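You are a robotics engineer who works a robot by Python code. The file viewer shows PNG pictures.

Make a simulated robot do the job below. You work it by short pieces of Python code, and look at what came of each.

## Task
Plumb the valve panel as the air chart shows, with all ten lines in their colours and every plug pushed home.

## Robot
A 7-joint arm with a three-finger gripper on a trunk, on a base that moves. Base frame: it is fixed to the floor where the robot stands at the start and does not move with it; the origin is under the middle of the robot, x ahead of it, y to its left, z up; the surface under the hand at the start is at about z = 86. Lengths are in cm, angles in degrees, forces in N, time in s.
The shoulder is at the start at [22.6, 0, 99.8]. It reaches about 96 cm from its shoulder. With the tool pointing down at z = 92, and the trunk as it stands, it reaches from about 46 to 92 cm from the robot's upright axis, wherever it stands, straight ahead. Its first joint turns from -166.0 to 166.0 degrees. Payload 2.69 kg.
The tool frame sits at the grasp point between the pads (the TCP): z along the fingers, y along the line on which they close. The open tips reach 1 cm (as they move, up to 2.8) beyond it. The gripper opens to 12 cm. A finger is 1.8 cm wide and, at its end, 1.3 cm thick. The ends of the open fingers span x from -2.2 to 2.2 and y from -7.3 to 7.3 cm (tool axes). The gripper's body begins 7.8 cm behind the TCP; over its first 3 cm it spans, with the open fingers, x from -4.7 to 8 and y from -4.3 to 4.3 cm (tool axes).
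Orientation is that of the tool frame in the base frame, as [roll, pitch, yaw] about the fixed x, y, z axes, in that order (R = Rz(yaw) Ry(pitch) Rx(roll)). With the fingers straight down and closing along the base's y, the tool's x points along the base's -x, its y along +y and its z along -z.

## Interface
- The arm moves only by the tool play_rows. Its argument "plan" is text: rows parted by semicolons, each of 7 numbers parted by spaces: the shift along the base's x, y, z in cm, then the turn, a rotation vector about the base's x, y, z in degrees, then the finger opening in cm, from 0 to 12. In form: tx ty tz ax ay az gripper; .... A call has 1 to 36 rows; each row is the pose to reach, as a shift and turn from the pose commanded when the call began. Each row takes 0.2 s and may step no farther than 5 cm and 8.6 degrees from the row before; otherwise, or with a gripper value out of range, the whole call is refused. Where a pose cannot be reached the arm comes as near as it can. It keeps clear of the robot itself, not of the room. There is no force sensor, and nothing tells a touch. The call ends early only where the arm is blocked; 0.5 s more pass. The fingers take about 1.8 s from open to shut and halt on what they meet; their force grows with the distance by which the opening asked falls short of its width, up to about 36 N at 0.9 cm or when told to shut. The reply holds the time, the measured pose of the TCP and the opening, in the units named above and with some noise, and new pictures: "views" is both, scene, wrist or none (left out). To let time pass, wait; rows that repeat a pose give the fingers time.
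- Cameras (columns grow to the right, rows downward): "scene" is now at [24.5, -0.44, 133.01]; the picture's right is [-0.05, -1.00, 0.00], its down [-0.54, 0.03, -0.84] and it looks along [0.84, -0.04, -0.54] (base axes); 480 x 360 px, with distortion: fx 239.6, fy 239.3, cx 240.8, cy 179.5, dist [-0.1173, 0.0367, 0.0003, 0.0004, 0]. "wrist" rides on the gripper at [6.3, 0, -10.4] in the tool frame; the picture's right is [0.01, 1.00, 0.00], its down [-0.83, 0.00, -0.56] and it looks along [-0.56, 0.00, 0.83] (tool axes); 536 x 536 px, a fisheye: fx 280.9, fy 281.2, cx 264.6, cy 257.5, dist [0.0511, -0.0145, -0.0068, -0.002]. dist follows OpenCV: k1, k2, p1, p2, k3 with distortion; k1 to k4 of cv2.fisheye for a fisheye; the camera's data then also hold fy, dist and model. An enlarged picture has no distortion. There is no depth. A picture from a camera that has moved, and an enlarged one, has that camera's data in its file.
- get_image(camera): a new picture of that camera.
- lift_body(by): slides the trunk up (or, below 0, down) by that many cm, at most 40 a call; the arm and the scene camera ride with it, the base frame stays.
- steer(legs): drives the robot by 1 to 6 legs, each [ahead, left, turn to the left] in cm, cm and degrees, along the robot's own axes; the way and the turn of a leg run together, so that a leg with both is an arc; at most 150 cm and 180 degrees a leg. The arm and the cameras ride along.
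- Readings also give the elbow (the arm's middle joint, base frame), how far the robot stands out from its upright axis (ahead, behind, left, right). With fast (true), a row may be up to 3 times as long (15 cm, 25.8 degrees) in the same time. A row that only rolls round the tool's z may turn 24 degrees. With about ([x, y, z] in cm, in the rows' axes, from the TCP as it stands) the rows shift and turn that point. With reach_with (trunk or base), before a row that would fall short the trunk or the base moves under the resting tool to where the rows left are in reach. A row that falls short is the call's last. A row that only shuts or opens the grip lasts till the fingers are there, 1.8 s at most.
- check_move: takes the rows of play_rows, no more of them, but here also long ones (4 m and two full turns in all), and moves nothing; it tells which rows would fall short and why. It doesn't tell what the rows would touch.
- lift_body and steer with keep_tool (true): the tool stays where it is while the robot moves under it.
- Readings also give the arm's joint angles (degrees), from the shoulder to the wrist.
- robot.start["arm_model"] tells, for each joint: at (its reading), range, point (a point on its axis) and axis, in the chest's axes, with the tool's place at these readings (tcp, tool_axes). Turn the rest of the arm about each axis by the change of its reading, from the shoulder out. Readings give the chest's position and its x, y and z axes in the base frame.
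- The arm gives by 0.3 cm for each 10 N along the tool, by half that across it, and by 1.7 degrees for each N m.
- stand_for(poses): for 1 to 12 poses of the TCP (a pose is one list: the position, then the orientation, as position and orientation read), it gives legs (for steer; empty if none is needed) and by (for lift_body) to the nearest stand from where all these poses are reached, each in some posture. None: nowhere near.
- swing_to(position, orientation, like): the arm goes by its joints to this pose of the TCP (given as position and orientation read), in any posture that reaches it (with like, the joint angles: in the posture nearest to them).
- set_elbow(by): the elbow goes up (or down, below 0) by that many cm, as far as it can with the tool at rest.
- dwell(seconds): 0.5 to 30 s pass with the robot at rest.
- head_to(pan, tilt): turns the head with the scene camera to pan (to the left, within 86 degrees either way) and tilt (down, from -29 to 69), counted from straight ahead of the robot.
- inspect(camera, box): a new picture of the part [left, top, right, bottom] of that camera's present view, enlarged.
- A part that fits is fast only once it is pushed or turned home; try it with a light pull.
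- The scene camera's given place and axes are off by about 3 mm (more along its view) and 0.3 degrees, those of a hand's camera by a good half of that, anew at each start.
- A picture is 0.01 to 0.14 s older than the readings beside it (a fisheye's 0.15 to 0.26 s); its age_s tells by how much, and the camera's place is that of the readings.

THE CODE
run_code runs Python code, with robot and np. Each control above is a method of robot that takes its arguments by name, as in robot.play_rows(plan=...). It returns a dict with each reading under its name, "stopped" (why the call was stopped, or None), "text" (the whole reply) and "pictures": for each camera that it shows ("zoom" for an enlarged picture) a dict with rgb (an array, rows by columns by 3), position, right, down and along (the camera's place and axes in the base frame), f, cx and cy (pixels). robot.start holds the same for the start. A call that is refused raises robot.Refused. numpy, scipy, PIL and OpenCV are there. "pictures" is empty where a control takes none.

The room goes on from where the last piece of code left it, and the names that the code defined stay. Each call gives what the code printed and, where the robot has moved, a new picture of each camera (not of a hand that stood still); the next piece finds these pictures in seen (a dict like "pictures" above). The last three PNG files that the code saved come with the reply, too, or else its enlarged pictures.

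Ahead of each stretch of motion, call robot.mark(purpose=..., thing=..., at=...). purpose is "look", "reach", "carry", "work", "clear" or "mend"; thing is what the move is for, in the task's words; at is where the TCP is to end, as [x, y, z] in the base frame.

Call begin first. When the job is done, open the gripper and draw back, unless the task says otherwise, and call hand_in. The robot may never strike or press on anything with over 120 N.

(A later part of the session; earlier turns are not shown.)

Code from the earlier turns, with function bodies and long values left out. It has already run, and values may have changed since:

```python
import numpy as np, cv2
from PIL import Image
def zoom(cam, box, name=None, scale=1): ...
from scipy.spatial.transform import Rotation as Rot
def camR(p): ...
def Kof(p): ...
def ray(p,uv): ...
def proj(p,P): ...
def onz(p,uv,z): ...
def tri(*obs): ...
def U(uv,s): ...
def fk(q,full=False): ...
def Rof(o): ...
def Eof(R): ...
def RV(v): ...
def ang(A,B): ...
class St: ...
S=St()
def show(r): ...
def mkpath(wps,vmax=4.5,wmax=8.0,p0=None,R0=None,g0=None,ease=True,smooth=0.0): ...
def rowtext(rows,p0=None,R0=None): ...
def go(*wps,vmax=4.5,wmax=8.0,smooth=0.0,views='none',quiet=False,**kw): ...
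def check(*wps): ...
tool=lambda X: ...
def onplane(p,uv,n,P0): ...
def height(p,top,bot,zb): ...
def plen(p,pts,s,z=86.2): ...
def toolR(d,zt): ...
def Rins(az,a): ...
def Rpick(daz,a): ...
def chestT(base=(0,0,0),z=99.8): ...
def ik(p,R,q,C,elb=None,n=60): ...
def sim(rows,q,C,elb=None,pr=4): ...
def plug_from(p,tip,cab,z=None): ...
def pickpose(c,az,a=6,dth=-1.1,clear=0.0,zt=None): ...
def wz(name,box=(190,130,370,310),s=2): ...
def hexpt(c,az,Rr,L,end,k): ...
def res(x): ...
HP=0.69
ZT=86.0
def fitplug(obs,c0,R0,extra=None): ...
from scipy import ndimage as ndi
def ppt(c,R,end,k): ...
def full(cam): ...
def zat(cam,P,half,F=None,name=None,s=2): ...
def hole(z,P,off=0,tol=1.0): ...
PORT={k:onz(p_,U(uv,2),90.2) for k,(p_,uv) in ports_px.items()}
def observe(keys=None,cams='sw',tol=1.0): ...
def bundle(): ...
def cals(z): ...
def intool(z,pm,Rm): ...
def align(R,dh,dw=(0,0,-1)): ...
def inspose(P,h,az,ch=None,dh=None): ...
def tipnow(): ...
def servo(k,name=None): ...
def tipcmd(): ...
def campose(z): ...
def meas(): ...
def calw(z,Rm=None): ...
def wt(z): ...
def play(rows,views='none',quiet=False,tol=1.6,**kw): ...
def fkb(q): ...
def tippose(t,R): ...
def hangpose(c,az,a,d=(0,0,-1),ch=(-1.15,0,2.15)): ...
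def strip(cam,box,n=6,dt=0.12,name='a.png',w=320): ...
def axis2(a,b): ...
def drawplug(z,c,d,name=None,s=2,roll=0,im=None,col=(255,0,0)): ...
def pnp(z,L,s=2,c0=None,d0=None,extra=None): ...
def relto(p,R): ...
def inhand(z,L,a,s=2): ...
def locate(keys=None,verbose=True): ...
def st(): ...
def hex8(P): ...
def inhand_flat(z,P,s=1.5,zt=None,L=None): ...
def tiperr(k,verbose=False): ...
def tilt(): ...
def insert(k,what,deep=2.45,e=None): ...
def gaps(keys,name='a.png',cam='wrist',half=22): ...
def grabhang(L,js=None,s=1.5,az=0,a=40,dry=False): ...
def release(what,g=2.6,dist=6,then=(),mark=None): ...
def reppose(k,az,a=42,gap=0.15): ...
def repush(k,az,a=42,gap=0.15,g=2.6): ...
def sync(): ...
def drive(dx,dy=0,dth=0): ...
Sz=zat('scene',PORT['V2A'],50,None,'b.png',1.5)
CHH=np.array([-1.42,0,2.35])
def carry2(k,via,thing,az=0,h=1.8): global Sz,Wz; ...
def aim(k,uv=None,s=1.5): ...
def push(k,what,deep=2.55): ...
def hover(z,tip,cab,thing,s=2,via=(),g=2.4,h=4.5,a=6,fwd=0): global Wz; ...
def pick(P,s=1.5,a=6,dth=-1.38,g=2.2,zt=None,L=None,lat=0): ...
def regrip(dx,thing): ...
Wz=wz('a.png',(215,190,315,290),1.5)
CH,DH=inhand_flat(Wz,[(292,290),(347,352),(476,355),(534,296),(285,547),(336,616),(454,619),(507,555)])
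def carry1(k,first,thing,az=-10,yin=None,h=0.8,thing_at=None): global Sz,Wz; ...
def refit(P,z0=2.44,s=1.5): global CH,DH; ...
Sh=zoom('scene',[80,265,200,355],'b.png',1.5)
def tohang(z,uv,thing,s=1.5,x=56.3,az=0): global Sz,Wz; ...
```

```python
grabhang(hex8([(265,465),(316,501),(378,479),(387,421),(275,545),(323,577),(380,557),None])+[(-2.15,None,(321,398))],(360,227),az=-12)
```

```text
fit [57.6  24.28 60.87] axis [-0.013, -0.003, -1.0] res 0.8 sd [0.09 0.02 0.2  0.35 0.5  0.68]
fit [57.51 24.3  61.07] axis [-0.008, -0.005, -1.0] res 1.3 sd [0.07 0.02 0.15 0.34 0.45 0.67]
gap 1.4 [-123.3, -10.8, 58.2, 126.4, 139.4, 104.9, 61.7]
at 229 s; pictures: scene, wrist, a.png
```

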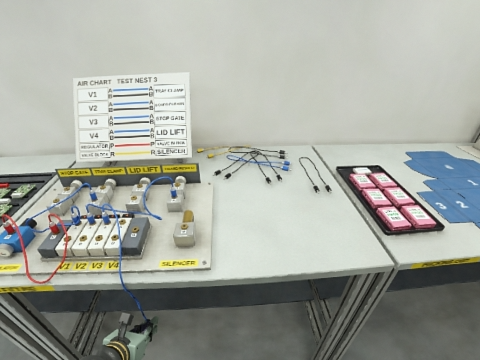

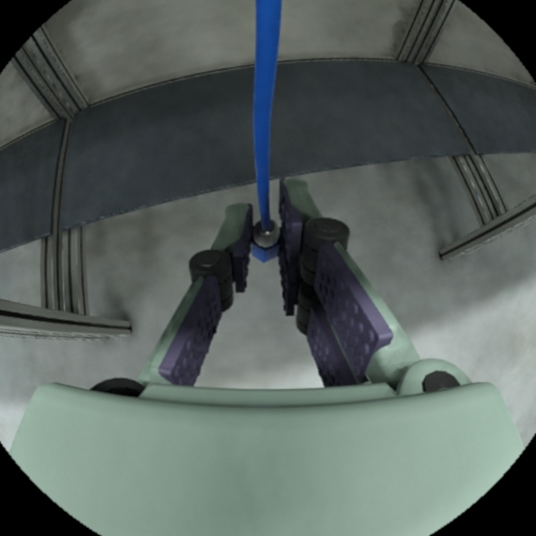

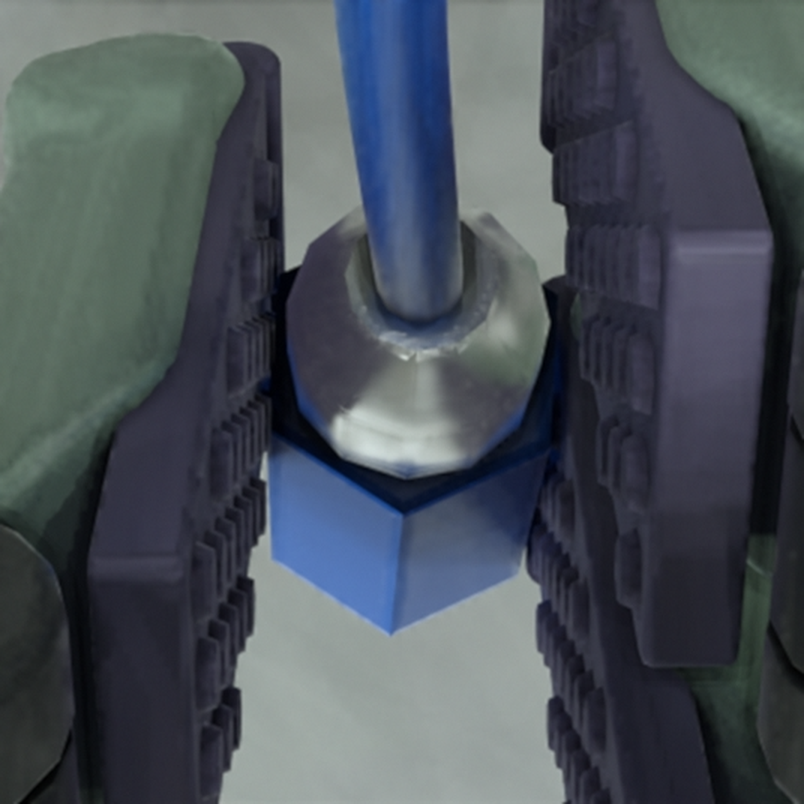

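```python
CH,DH=inhand(Wz,hex8([(268,432),(402,513),(550,447),None,(272,559),(391,634),(518,572),None])+[(-2.15,None,(421,281))],40,1.5)
def carry2(k,via,thing,az=0,h=2.1):
    p,R=inspose(PORT[k],h,az); R0=inspose(PORT[k],h,0)[1]; y=max(S.p[1]+3,32)
    wps=[(S.p+[-5,2,8],R0,0),((48,y,88),R0,0)]+[(v,R0 if i==0 else R,0) for i,v in enumerate(via)]+[(p+[0,0,4],R,0),(p,R,0)]
    r=robot.check_move(plan=rowtext(mkpath(wps,9,16)[:36]))
    if 'every row' not in r['text']: print(r['text']); return
    robot.mark(purpose='carry',thing=thing,at=(p-[0,0,h+1.3]).round(1).tolist())
    go(*wps,smooth=1.0,vmax=4.3)
    global Wz,Sz; Wz=wz('a.png',(205,190,325,310),1.5); Sz=zoom('scene',[25,160,215,290],'b.png',2)
carry2('SG_A',[(52,34,106),(66,38,122),(78,46,125),(79,51,112)],'blue line, second plug to stop gate A',az=5)
```

```text
fit [-1.36  0.01  2.44] axis [-0.77, -0.03, 0.637] res 1.9 sd [0.04 0.   0.06 0.29 0.19 0.2 ]
a 39.6 finger corner along plug 0.82 tip [-3.21 -0.07  3.97]
t 234.6 pos [79.32, 52.55, 98.4] ori [177.0, -50.3, 7.3] gap 1.4 
 q [-76.2, 82.6, 50.1, 60.3, 101.0, 72.1, 18.5] elb [33.97, 34.23, 97.46] base [-0.28, -0.54, -0.2] chest [12.54, -0.02, 99.63] stop None
 err [-0.13  0.17  0.05] 0.21
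at 235 s; pictures: scene, wrist, a.png, b.png
```

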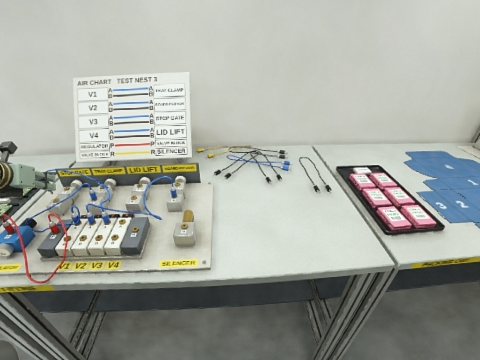

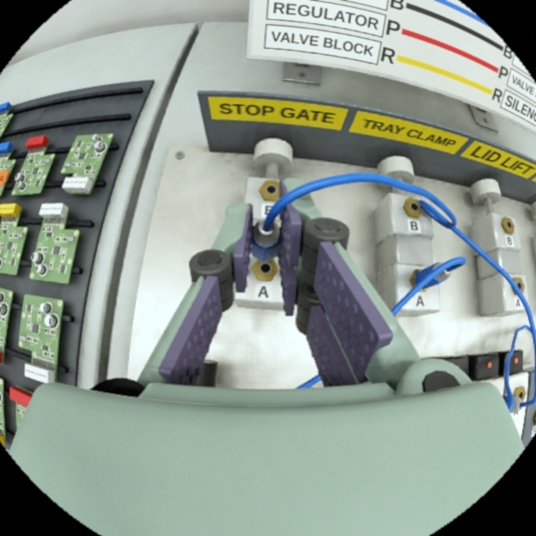

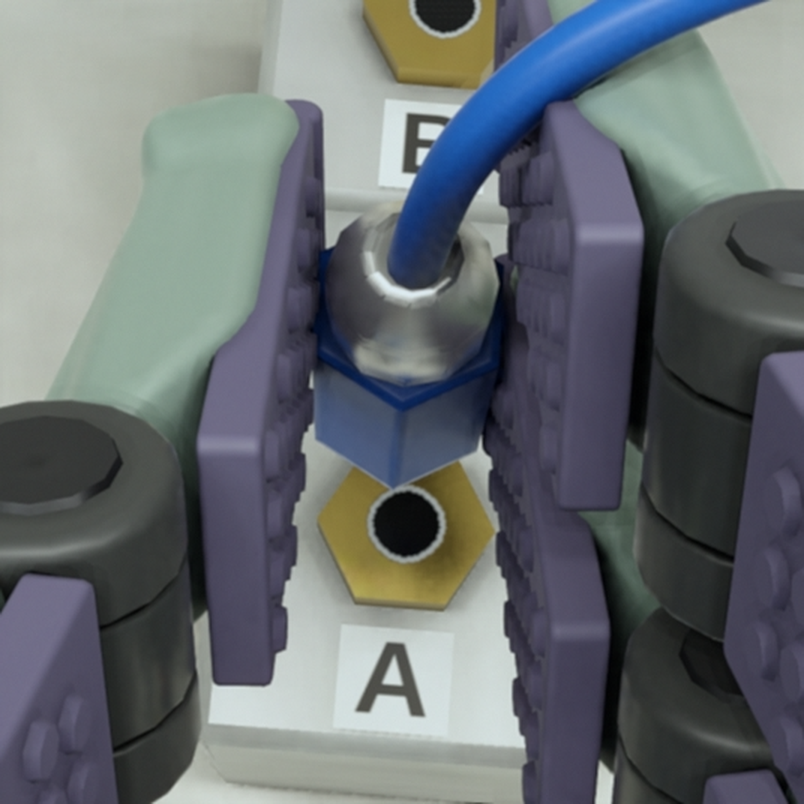

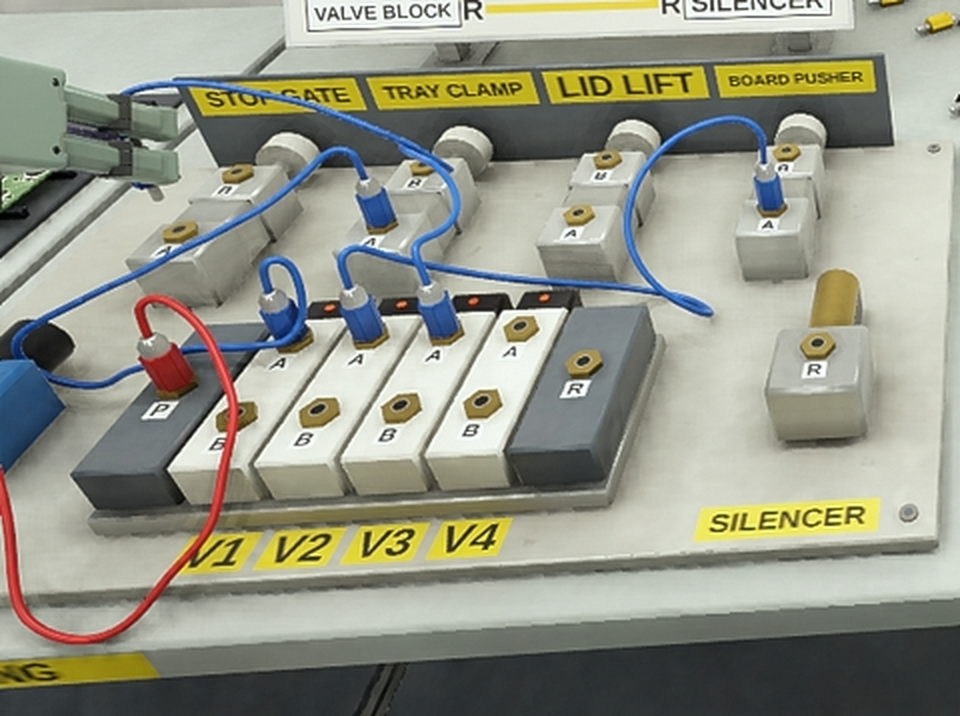

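```python
ok=insert('SG_A','blue plug in stop gate A',deep=2.55,e=aim('SG_A',(406,523)))
L2=zoom('scene',[205,135,305,205],'b.png',2)
```

```text
shift [0.32 0.15 0.1 ] {'SG_B': 0.06, 'TC_B': 0.08}
own hole [ 0.05 -0.02  0.  ]
before [0.19 0.2  2.25]
entering [ 0.03  0.02 -0.44] load 5.4
pushed [-0.03  0.04 -1.37] load 17.0 give [0.06 0.18 1.15]
pulled [-0.03  0.04 -1.36] load -3.1 give [-0.03  0.15 -0.36] gap 1.4
HOLDS
at 239 s; pictures: scene, wrist, a.png, b.png
```

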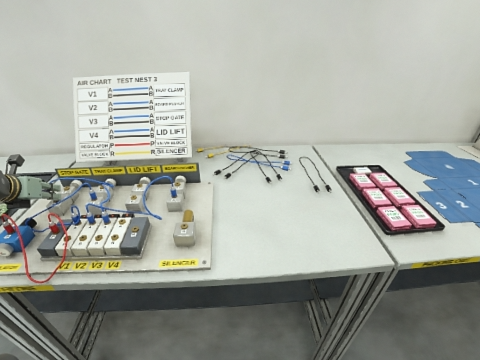

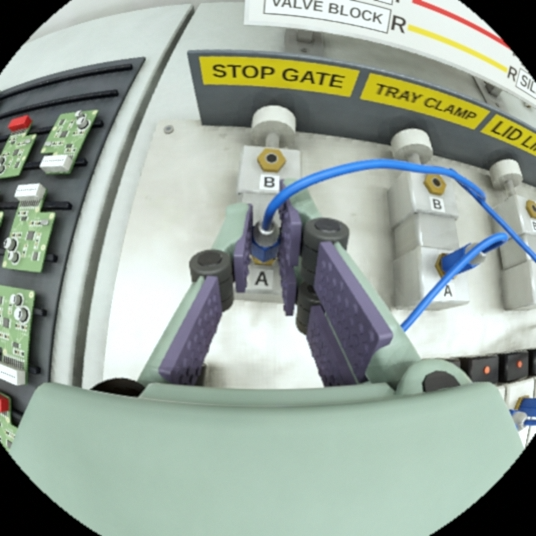

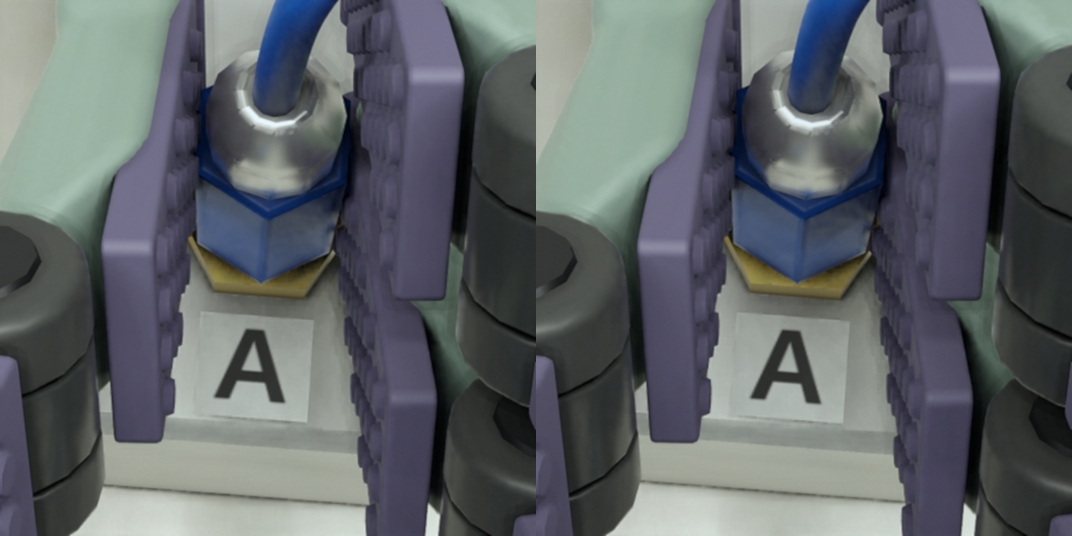

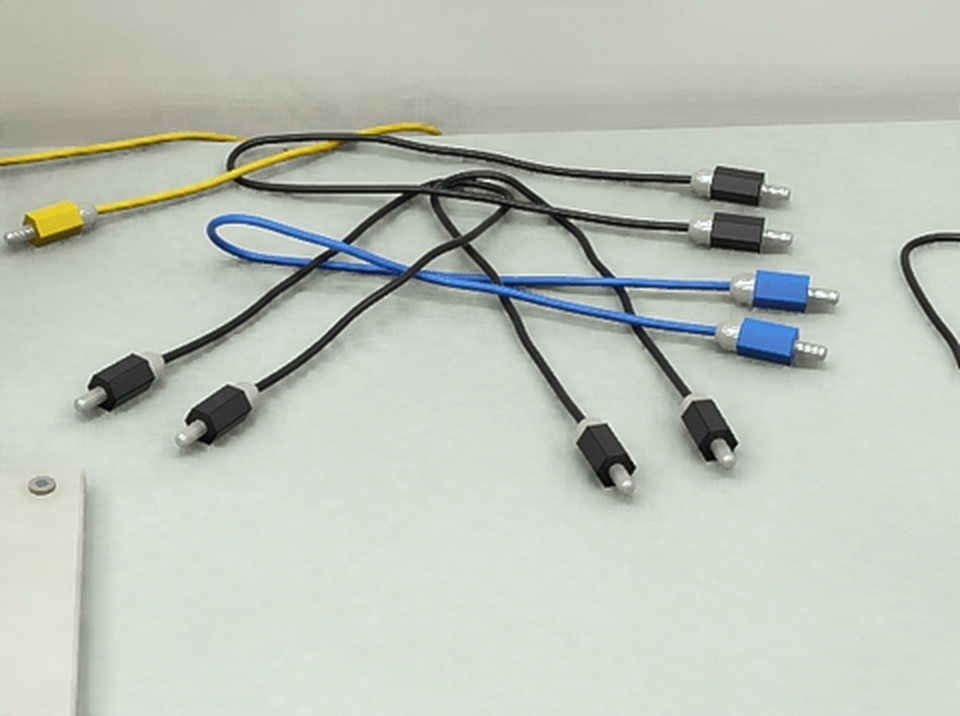

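```python
release('blue plug in stop gate A',dist=7)
hover(cals(L2),(826,353),(715,331),'blue line, first plug',via=[((70,36,110),Rins(5,55),2.4),((76,8,108),Rpick(215,0),2.3)],g=2.3,fwd=17)
```

```text
plug [102.3  -21.33  86.69] -115.9 4.52
t 245.6 pos [86.08, -19.77, 97.94] ori [179.8, 6.2, 64.3] gap 2.3 
 q [-5.1, 108.0, 87.3, 38.5, 74.3, 104.4, -101.0] elb [56.86, -0.5, 111.09] base [-0.28, -0.54, -0.2] chest [12.5, -0.02, 99.72] stop None
 err [0.04 0.04 0.  ] 0.33
base [16.75, 0.04, 0.3] chest [29.4, 0.05, 99.75] stop None pos [103.13, -19.46, 97.95] cmd [103.03 -19.46  97.96] elbow [73.82, 0.05, 110.87]
at 248 s; pictures: scene, wrist, a.png
```

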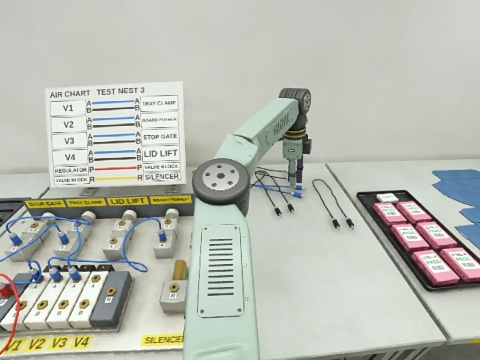

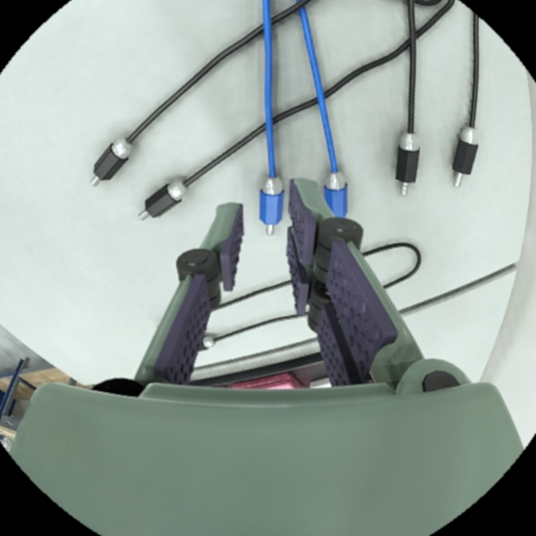

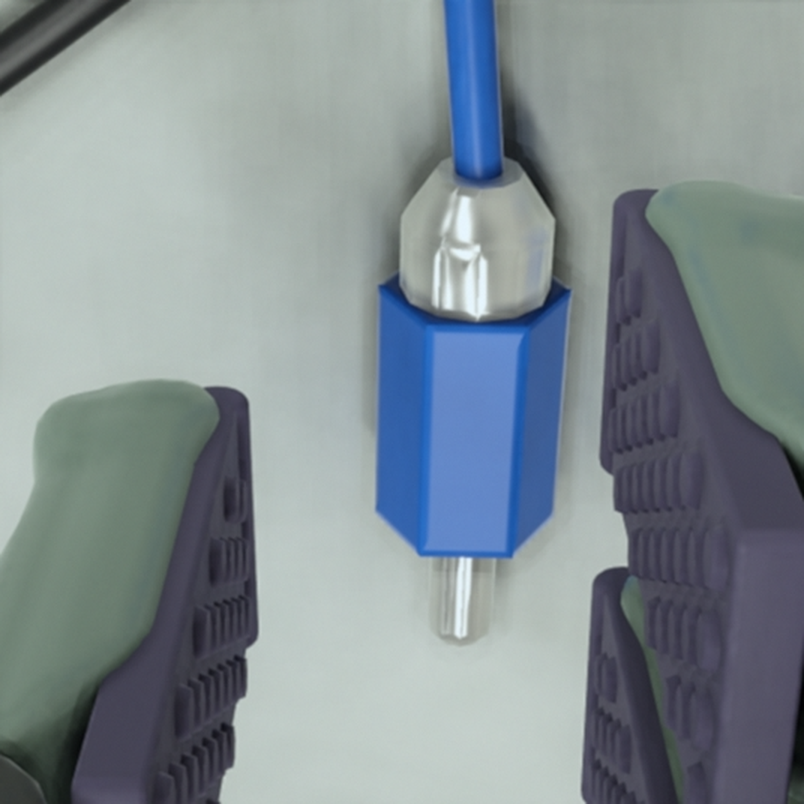

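```python
def frontedge(c,d,zt):
    """place of the hexagon's upper front edge along d, from the wrist picture"""
    z=calw(zoom('wrist',(215,190,315,290))); im=ndi.gaussian_filter(z['rgb'].astype(float),(1,1,0)).min(2)
    l=np.cross(d,[0,0,1.]); ts=np.arange(0.45,1.8,0.01); best=[]
    for w in (-0.2,-0.1,0,0.1,0.2):
        P=np.array([c[0],c[1],zt+2*HP])+np.outer(ts,d)+l*w; uv=proj(z,P); v=ndi.map_coordinates(im,[uv[:,1],uv[:,0]],order=1)
        best.append(ts[np.argmax(np.gradient(ndi.gaussian_filter1d(v,2)))])
    return np.median(best)-1.1,np.round(best,2)
def pick(P,s=1.5,a=6,dth=-1.4,g=2.2,zt=None,L=None,lat=0):
    zt=ZT if zt is None else zt
    d0=(np.cos(np.radians(S.az)),np.sin(np.radians(S.az)),0)
    c,d=pnp(calw(Wz),L or hex8(P),s,d0=d0,extra=lambda c,R:[(c[2]-zt-HP)/0.02,R[2,2]/0.01]); d[2]=0; d/=np.linalg.norm(d)
    az=np.degrees(np.arctan2(d[1],d[0])); p,R=pickpose(c,az,a=a,dth=dth,clear=-0.2,zt=zt); pt=p.copy()
    pm,Rm=meas(); off=S.p-pm; print('off',off); p[:2]+=0.7*off[:2]; p=p+R[:,1]*lat
    play(mkpath([(p+[0,0,2.0],R,g)],3.0,6,ease=False)+[(p+[0,0,h],R,g) for h in (1.2,0.7)],quiet=True)
    de,b=frontedge(c,d,zt); pm=meas()[0]; corr=(pt+d*de-pm)@d; print('edge',b,'corr',round(corr,2),'side',((pm-pt)@R[:,1]).round(2))
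    if abs(corr)<0.6 and np.ptp(np.sort(b)[1:4])<0.08: p=p+d*corr*0.9
    play([(p+[0,0,0.35],R,g),(p,R,g)],quiet=True); print('give',meas()[0]-S.p,np.array(S.r['position'])-S.p,'z',meas()[0][2].round(2))
    r=go((None,None,0),quiet=True); print('gap',r['finger_gap'])
    globals()['Wz']=wz('a.png',(215,190,315,290),1.5)
pick([(378,286),(427,322),(524,324),(571,291),(376,511),(419,555),(511,558),(553,514)])
```

```text
fit [102.8  -21.48  86.66] axis [-0.448, -0.894, -0.006] res 3.0 sd [0.01 0.01 0.02 0.38 0.52 0.22]
off [-0.13 -0.16  0.17]
edge [0.91 0.91 0.91 0.91 0.91] corr -0.22 side 0.02
give [-0.07  0.06  0.32] [0.07 0.02 0.23] z 89.06
gap 1.61
at 251 s; pictures: scene, wrist, a.png
```

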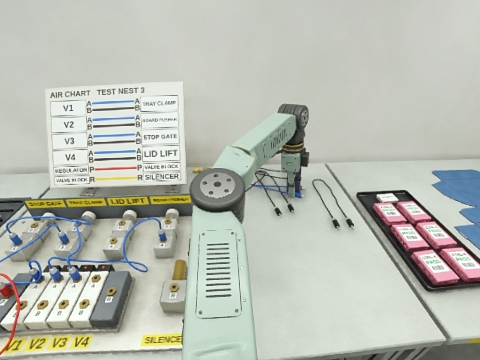

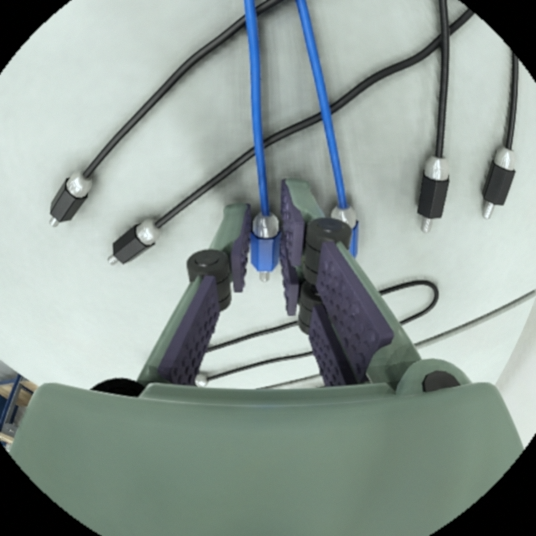

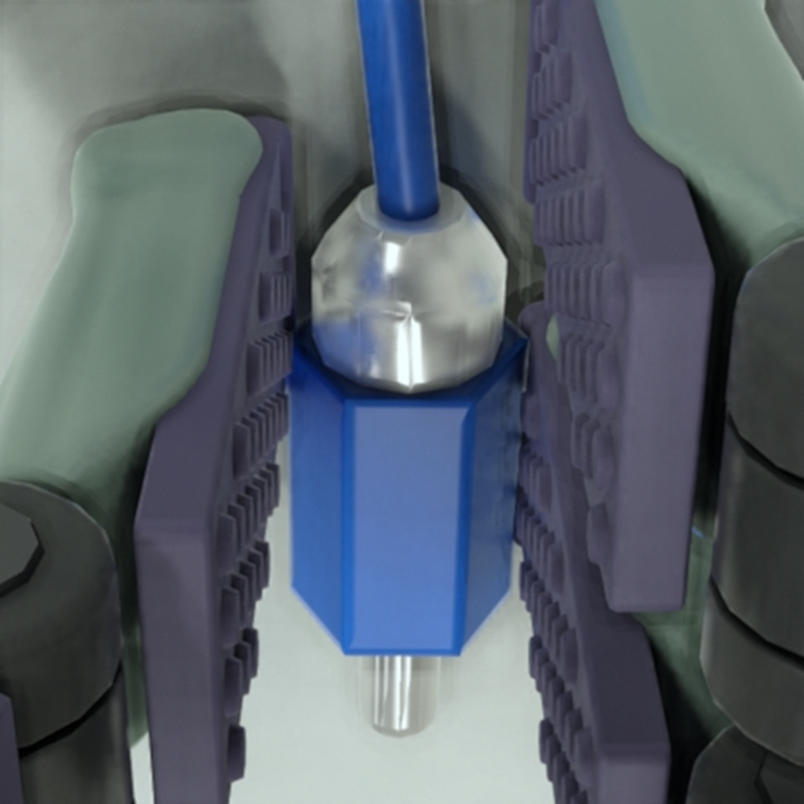

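```python
def edgerow():
    z=zoom('wrist',(215,190,315,290)); im=ndi.gaussian_filter(z['rgb'].astype(float),(1,1,0)).min(2)[:,255:277].mean(1)
    g=np.gradient(im); return (350+np.argmax(g[350:470])+0.5)*1.5
d=S.R@[-1,0,0.1]; d[2]=0; d/=np.linalg.norm(d); p0=S.p.copy(); print(edgerow())
robot.mark(purpose='mend',thing='blue line, first plug, better grip',at=(p0+d*0.35).round(1).tolist())
play([(p0,S.R,2.2),(p0+[0,0,0.5],S.R,2.2),(p0+d*0.35+[0,0,0.45],S.R,2.2),(p0+d*0.35,S.R,2.2)],quiet=True)
a=edgerow(); pa=meas()[0]; S.r=robot.dwell(seconds=0.5); print(a,edgerow(),pa,meas()[0])
Wz=wz('a.png',(215,190,315,290),1.2)
```

```text
654.75
609.75 611.25 [103.4  -20.23  88.99] [103.39 -20.22  88.98]
at 253 s; pictures: scene, wrist, a.png
```

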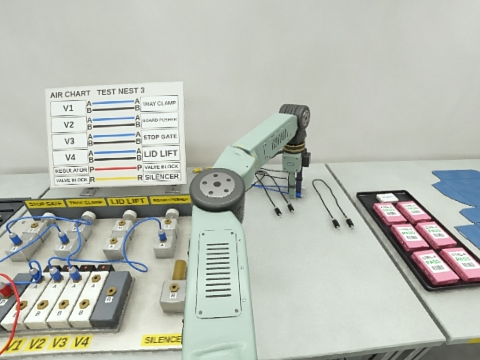

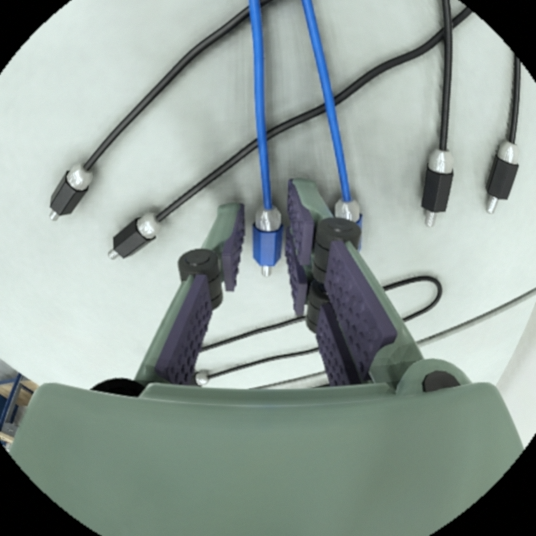

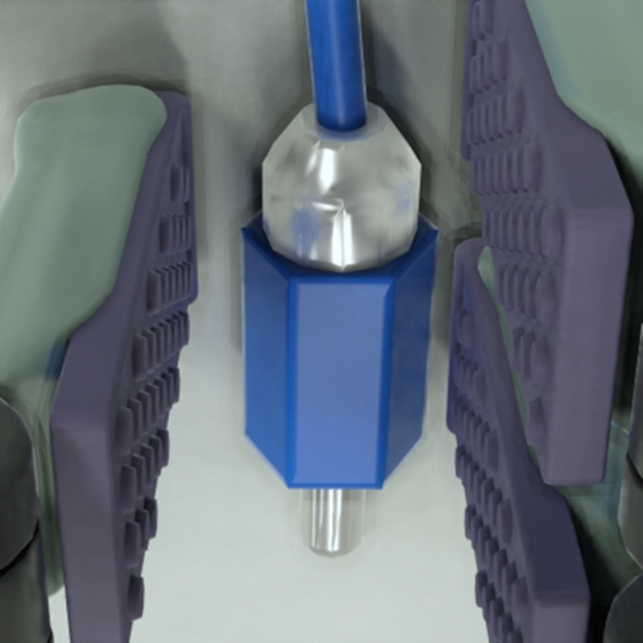

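```python
r=go((None,None,0),quiet=True); print(r['finger_gap'],edgerow())
Wz=wz('a.png',(215,190,315,290),1.5)
```

```text
1.61 615.75
at 254 s; pictures: scene, wrist, a.png
```

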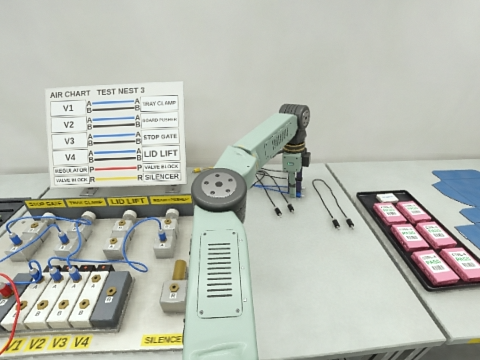

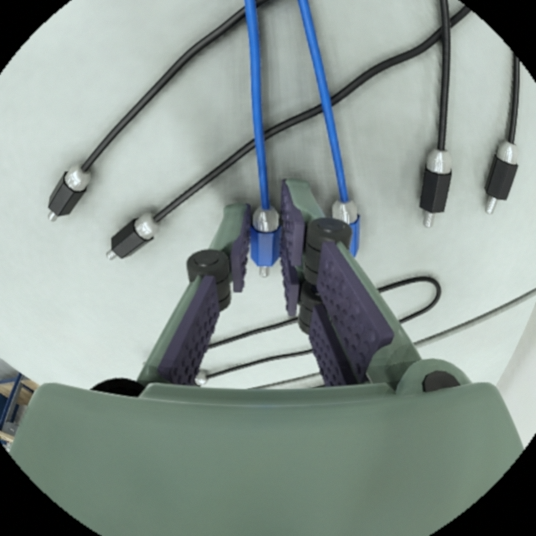

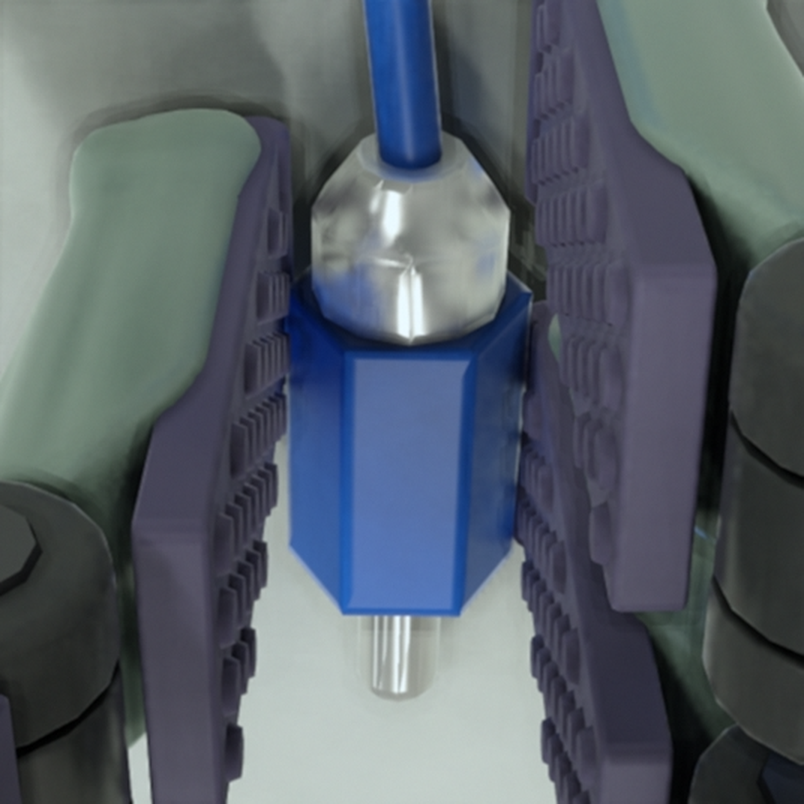

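```python
refit([(287,293),(346,353),(471,353),(532,291),(289,545),(343,614),(461,615),(512,546)])
robot.mark(purpose='carry',thing='blue line, first plug to V4 A',at=[68.2,28.6,93.7])
wps=[((100,-27,93),None,0),((95,-33,101),Rpick(215,8),0),((92,-27,118),Rins(0,50),0),((88,-18,130),Rins(-25,32),0)]
check(*wps)
r=go(*wps,smooth=1.0,vmax=3.5)
Sz=zoom('scene',[200,140,360,260],'a.png',2)
```

```text
fit [-1.32  0.01  2.44] axis [-0.993, -0.017, 0.12] res 3.5 sd [0.01 0.   0.   0.39 0.2  0.19]
every row is in reach
t 258.2 pos [88.04, -18.03, 129.98] ori [179.1, -57.6, -24.3] gap 1.61 
 q [-34.1, 114.4, 39.2, 96.0, 99.3, 94.1, -43.1] elb [66.85, 16.18, 117.29] base [16.99, -0.12, 0.2] chest [29.43, 0.04, 99.79] stop None
 err [ 0.04 -0.03 -0.02] 0.63
at 258 s; pictures: scene, wrist, a.png
```

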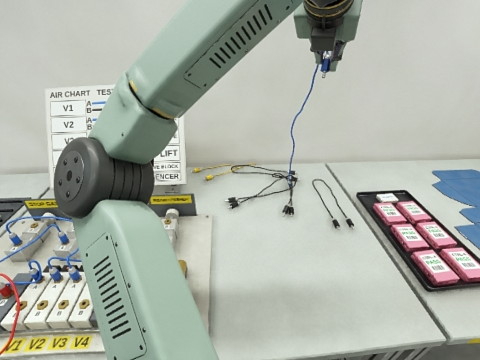

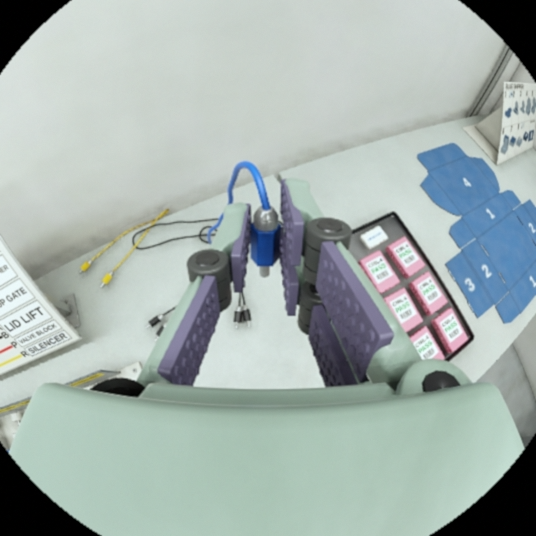

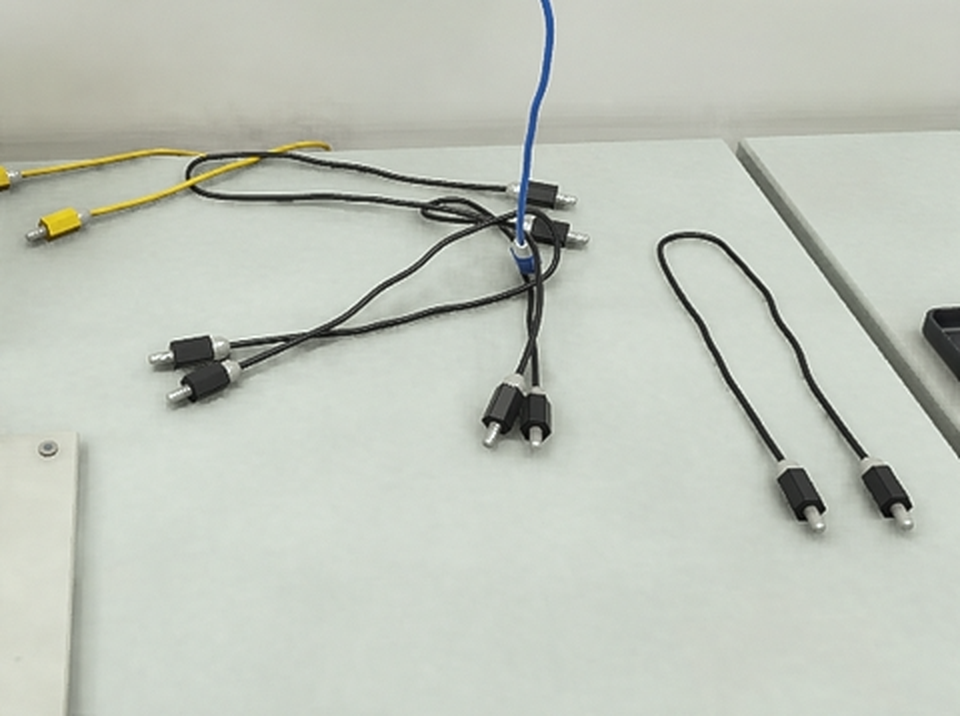

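```python
wps=[((96,-19,132),Rins(-25,24),0),((97,-19,140),Rins(-25,18),0)]
check(*wps)
r=go(*wps,smooth=0.5,vmax=2.5)
Sz=zoom('scene',[200,110,360,230],'a.png',2)
```

```text
every row is in reach
t 260.6 pos [97.08, -18.92, 139.91] ori [178.4, -71.8, -23.9] gap 1.61 
 q [-22.9, 116.0, 38.5, 75.4, 114.3, 83.3, -29.2] elb [69.1, 10.42, 118.0] base [16.99, -0.12, 0.2] chest [29.44, 0.06, 99.73] stop None
 err [ 0.08  0.08 -0.09] 0.68
at 261 s; pictures: scene, wrist, a.png
```

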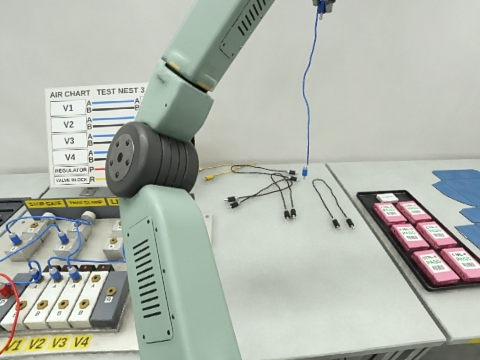

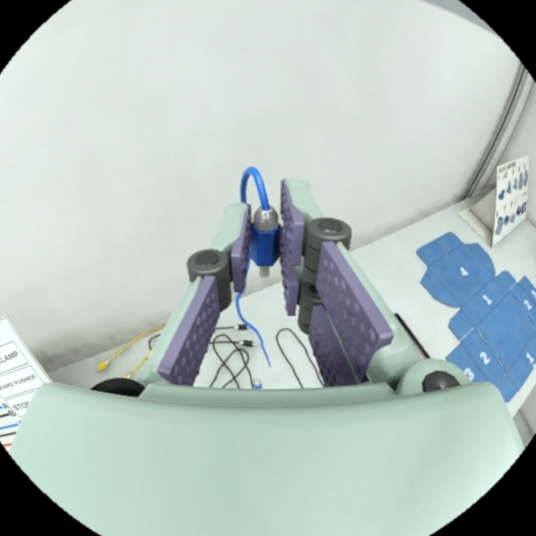

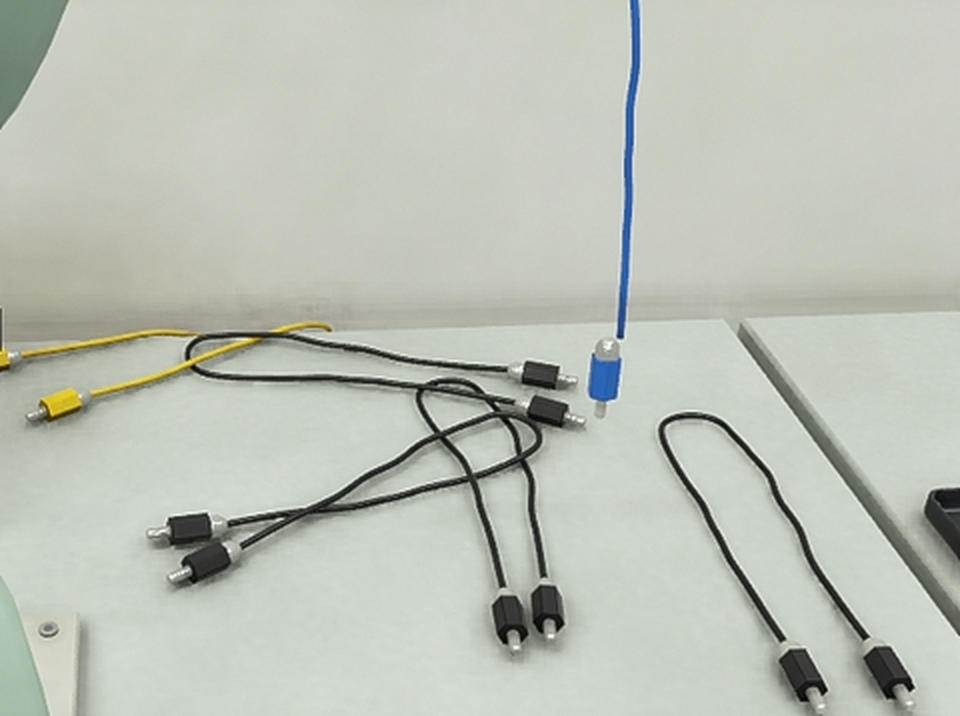

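```python
r=drive(-16.8)
wps=[((66,4,138),Rins(-40,18),0),((52,24,134),Rins(-30,12),0),((46,32,124),Rins(-22,8),0),((46,33,108),Rins(-18,7),0),((51,34,101),Rins(-12,7),0)]
check(*wps)
r=go(*wps,smooth=1.2,vmax=3.2)
```

```text
base [0.57, -0.0, 0.3] chest [13.02, -0.01, 99.75] stop None pos [80.6, -18.86, 139.9] cmd [ 80.56 -18.95 139.99] elbow [52.55, 10.39, 117.99]
every row is in reach
t 272.0 pos [51.21, 33.95, 100.91] ori [176.7, -82.8, -9.6] gap 1.61 
 q [-86.1, 33.2, 5.0, 124.5, 87.0, 96.0, 22.3] elb [24.71, 22.92, 71.96] base [0.37, -0.08, 0.3] chest [12.92, 0.04, 100.03] stop None
 err [ 0.21 -0.05 -0.09] 0.99
at 272 s; pictures: scene, wrist
```

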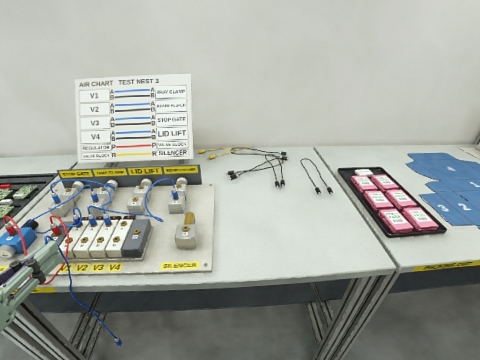

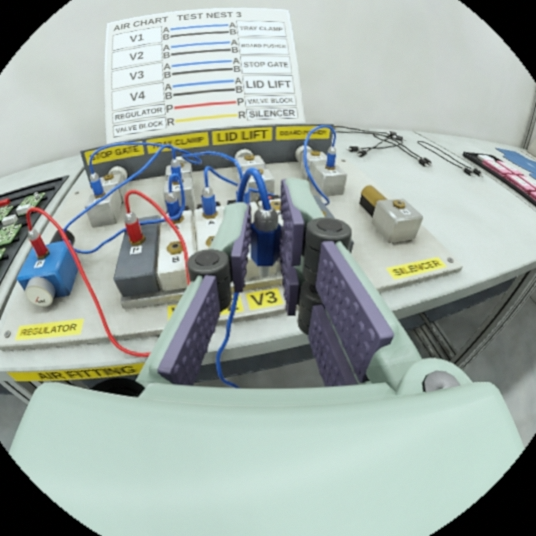

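```python
def syncR():
    Rm=meas()[1]; S.R=Rot.from_matrix([Rm,Rof(S.r['orientation'])]).mean().as_matrix()
syncR()
p,R=inspose(PORT['V4A'],0.8,0)
r=go(((59,31,99.5),R,0),(p+[-3,0.3,1.2],R,0),(p,R,0),smooth=0.8,vmax=2.6)
e1=tiperr('V4A'); S.r=robot.dwell(seconds=0.5); e2=tiperr('V4A'); print(e1,e2)
Wz=wz('a.png',(195,180,335,320),1.5); Sz=zat('scene',PORT['V4A']-[4,0,0],60,None,'b.png',1.5)
```

```text
t 274.4 pos [68.43, 28.32, 96.22] ori [172.2, -83.1, 7.8] gap 1.61 
 q [-68.9, 23.3, 18.9, 131.8, 125.4, 75.4, 15.5] elb [30.34, 15.92, 68.07] base [0.37, -0.08, 0.3] chest [12.92, 0.04, 100.03] stop None
 err [0.15 0.11 0.17] 0.09
[0.14 0.1  0.83] [0.13 0.1  0.84]
at 275 s; pictures: scene, wrist, a.png, b.png
```

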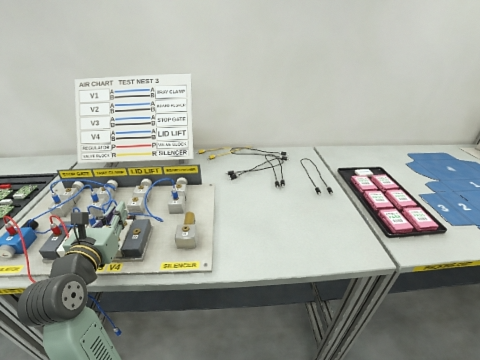

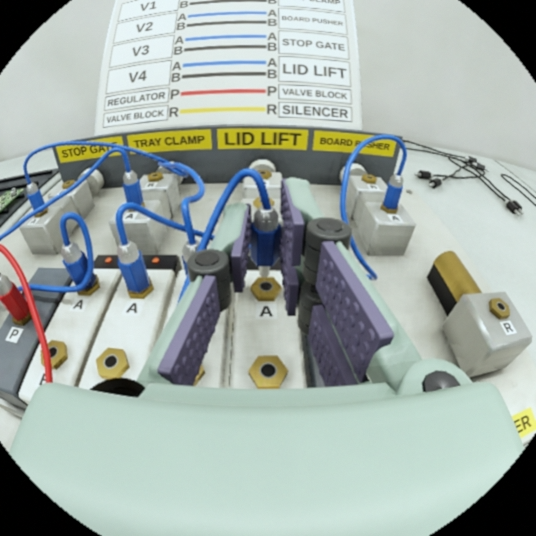

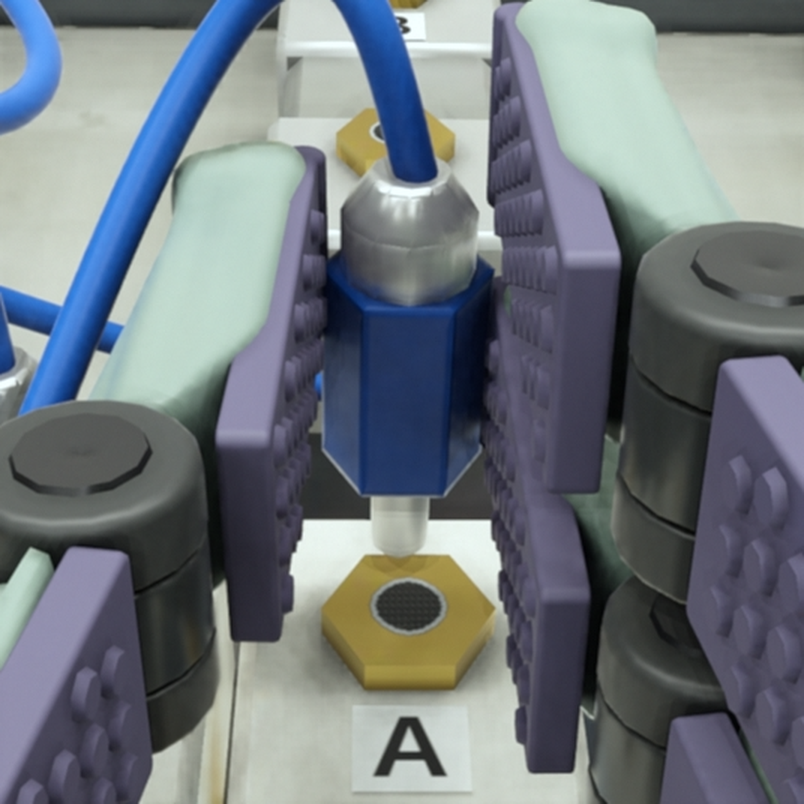

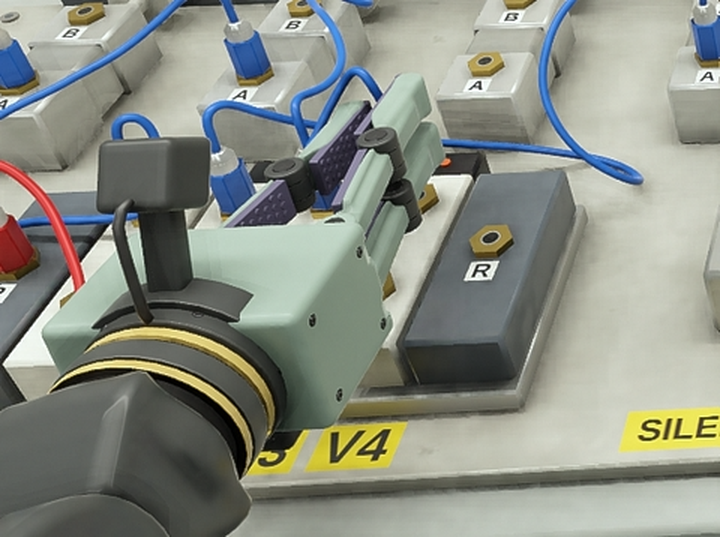

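```python
ok=insert('V4A','blue plug in V4 A',deep=2.55,e=aim('V4A'))
if ok:
    release('blue plug in V4 A',g=2.3,dist=7)
    gaps(['SG_A','TC_A','BP_A','V2A','V3A','V4A'],'b.png')
    Sh=zoom('scene',[60,270,180,360],'c.png',1.5)
```

```text
shift [ 0.07  0.03 -0.07] {'V4A': 0.01, 'V2B': 0.02, 'V4B': 0.0, 'SIL': 0.03}
own hole [ 0.   -0.01  0.  ]
before [0.13 0.11 0.84]
entering [ 0.02 -0.01 -0.46] load 3.1
pushed [-0.05 -0.   -1.38] load 20.1 give [-0.18  0.02  1.11]
pulled [-0.1  -0.02 -1.39] load -1.3 give [-0.09  0.01 -0.33] gap 1.61
HOLDS
at 282 s; pictures: scene, wrist, a.png, b.png, c.png
```

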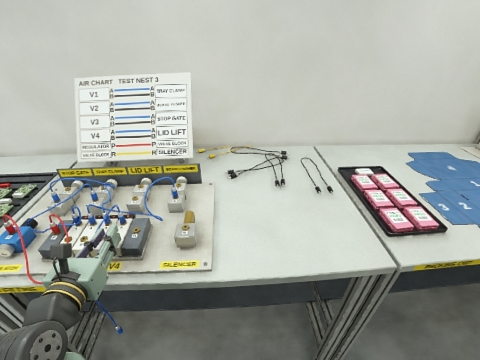

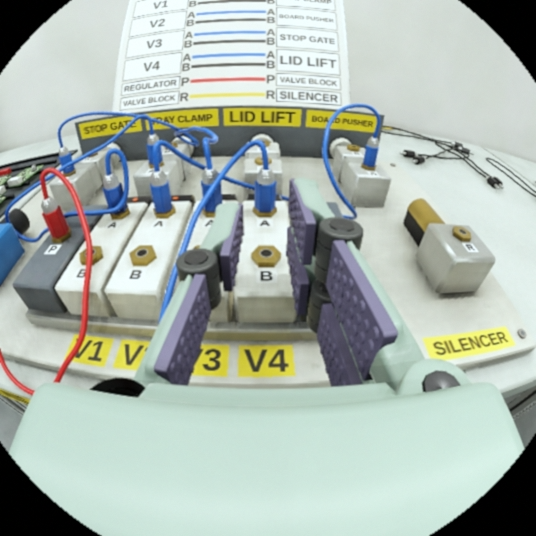

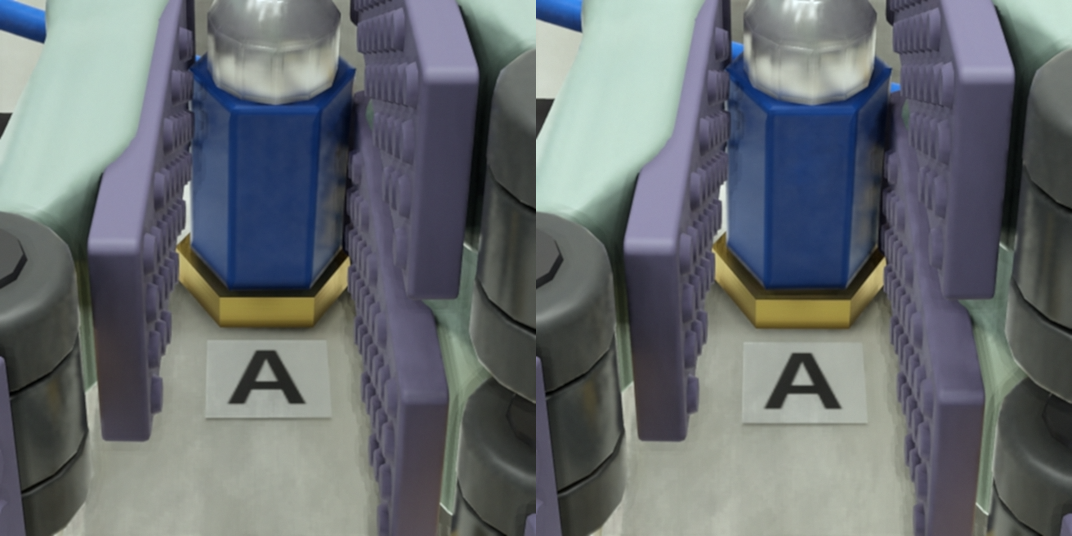

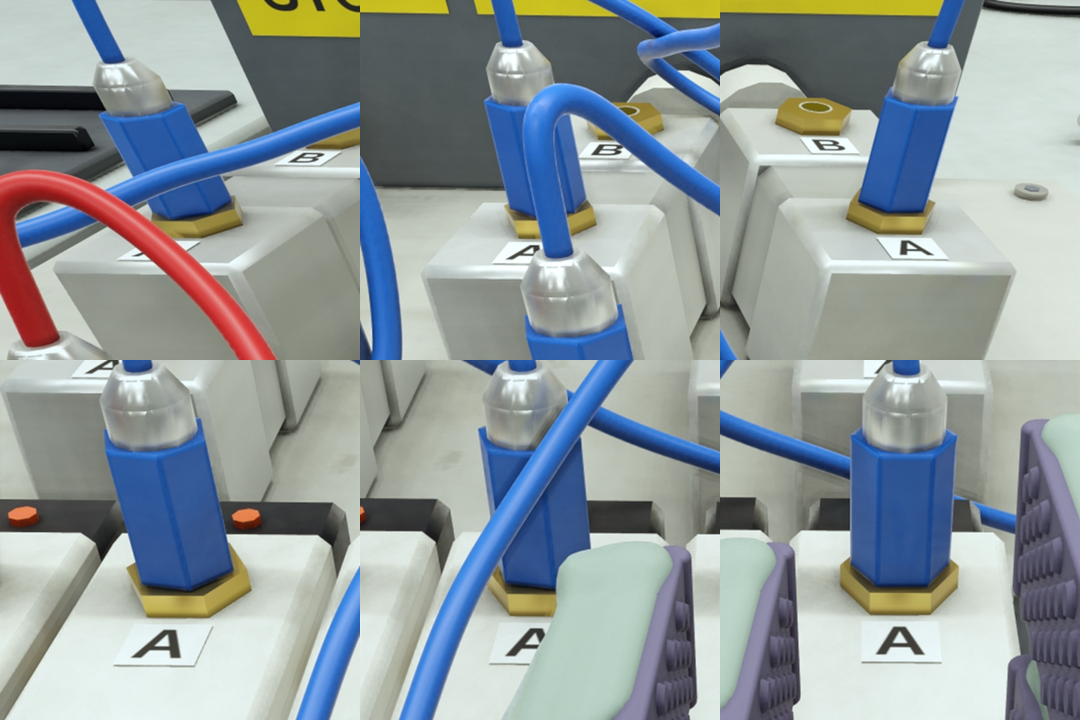

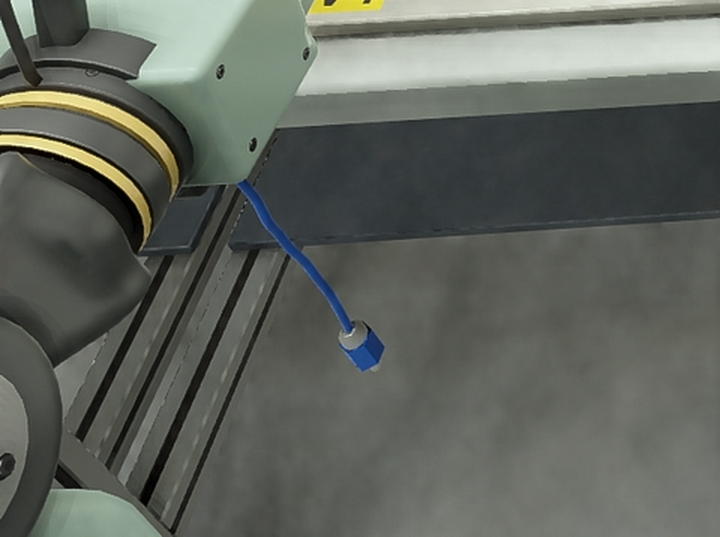

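```python
tohang(Sh,(364,350),'blue line, hanging plug',az=0)
```

```text
guess [56.3  32.88 62.7 ]
t 284.6 pos [51.09, 32.83, 68.97] ori [-179.7, -49.8, -0.1] gap 4.46 
 q [-84.3, 1.2, 12.0, 128.5, 131.4, 103.3, 49.0] elb [24.04, 4.37, 63.75] base [0.37, -0.08, 0.3] chest [12.99, 0.07, 99.64] stop None
 err [ 0.27 -0.05 -0.19] 0.31
at 285 s; pictures: scene, wrist, a.png, b.png
```

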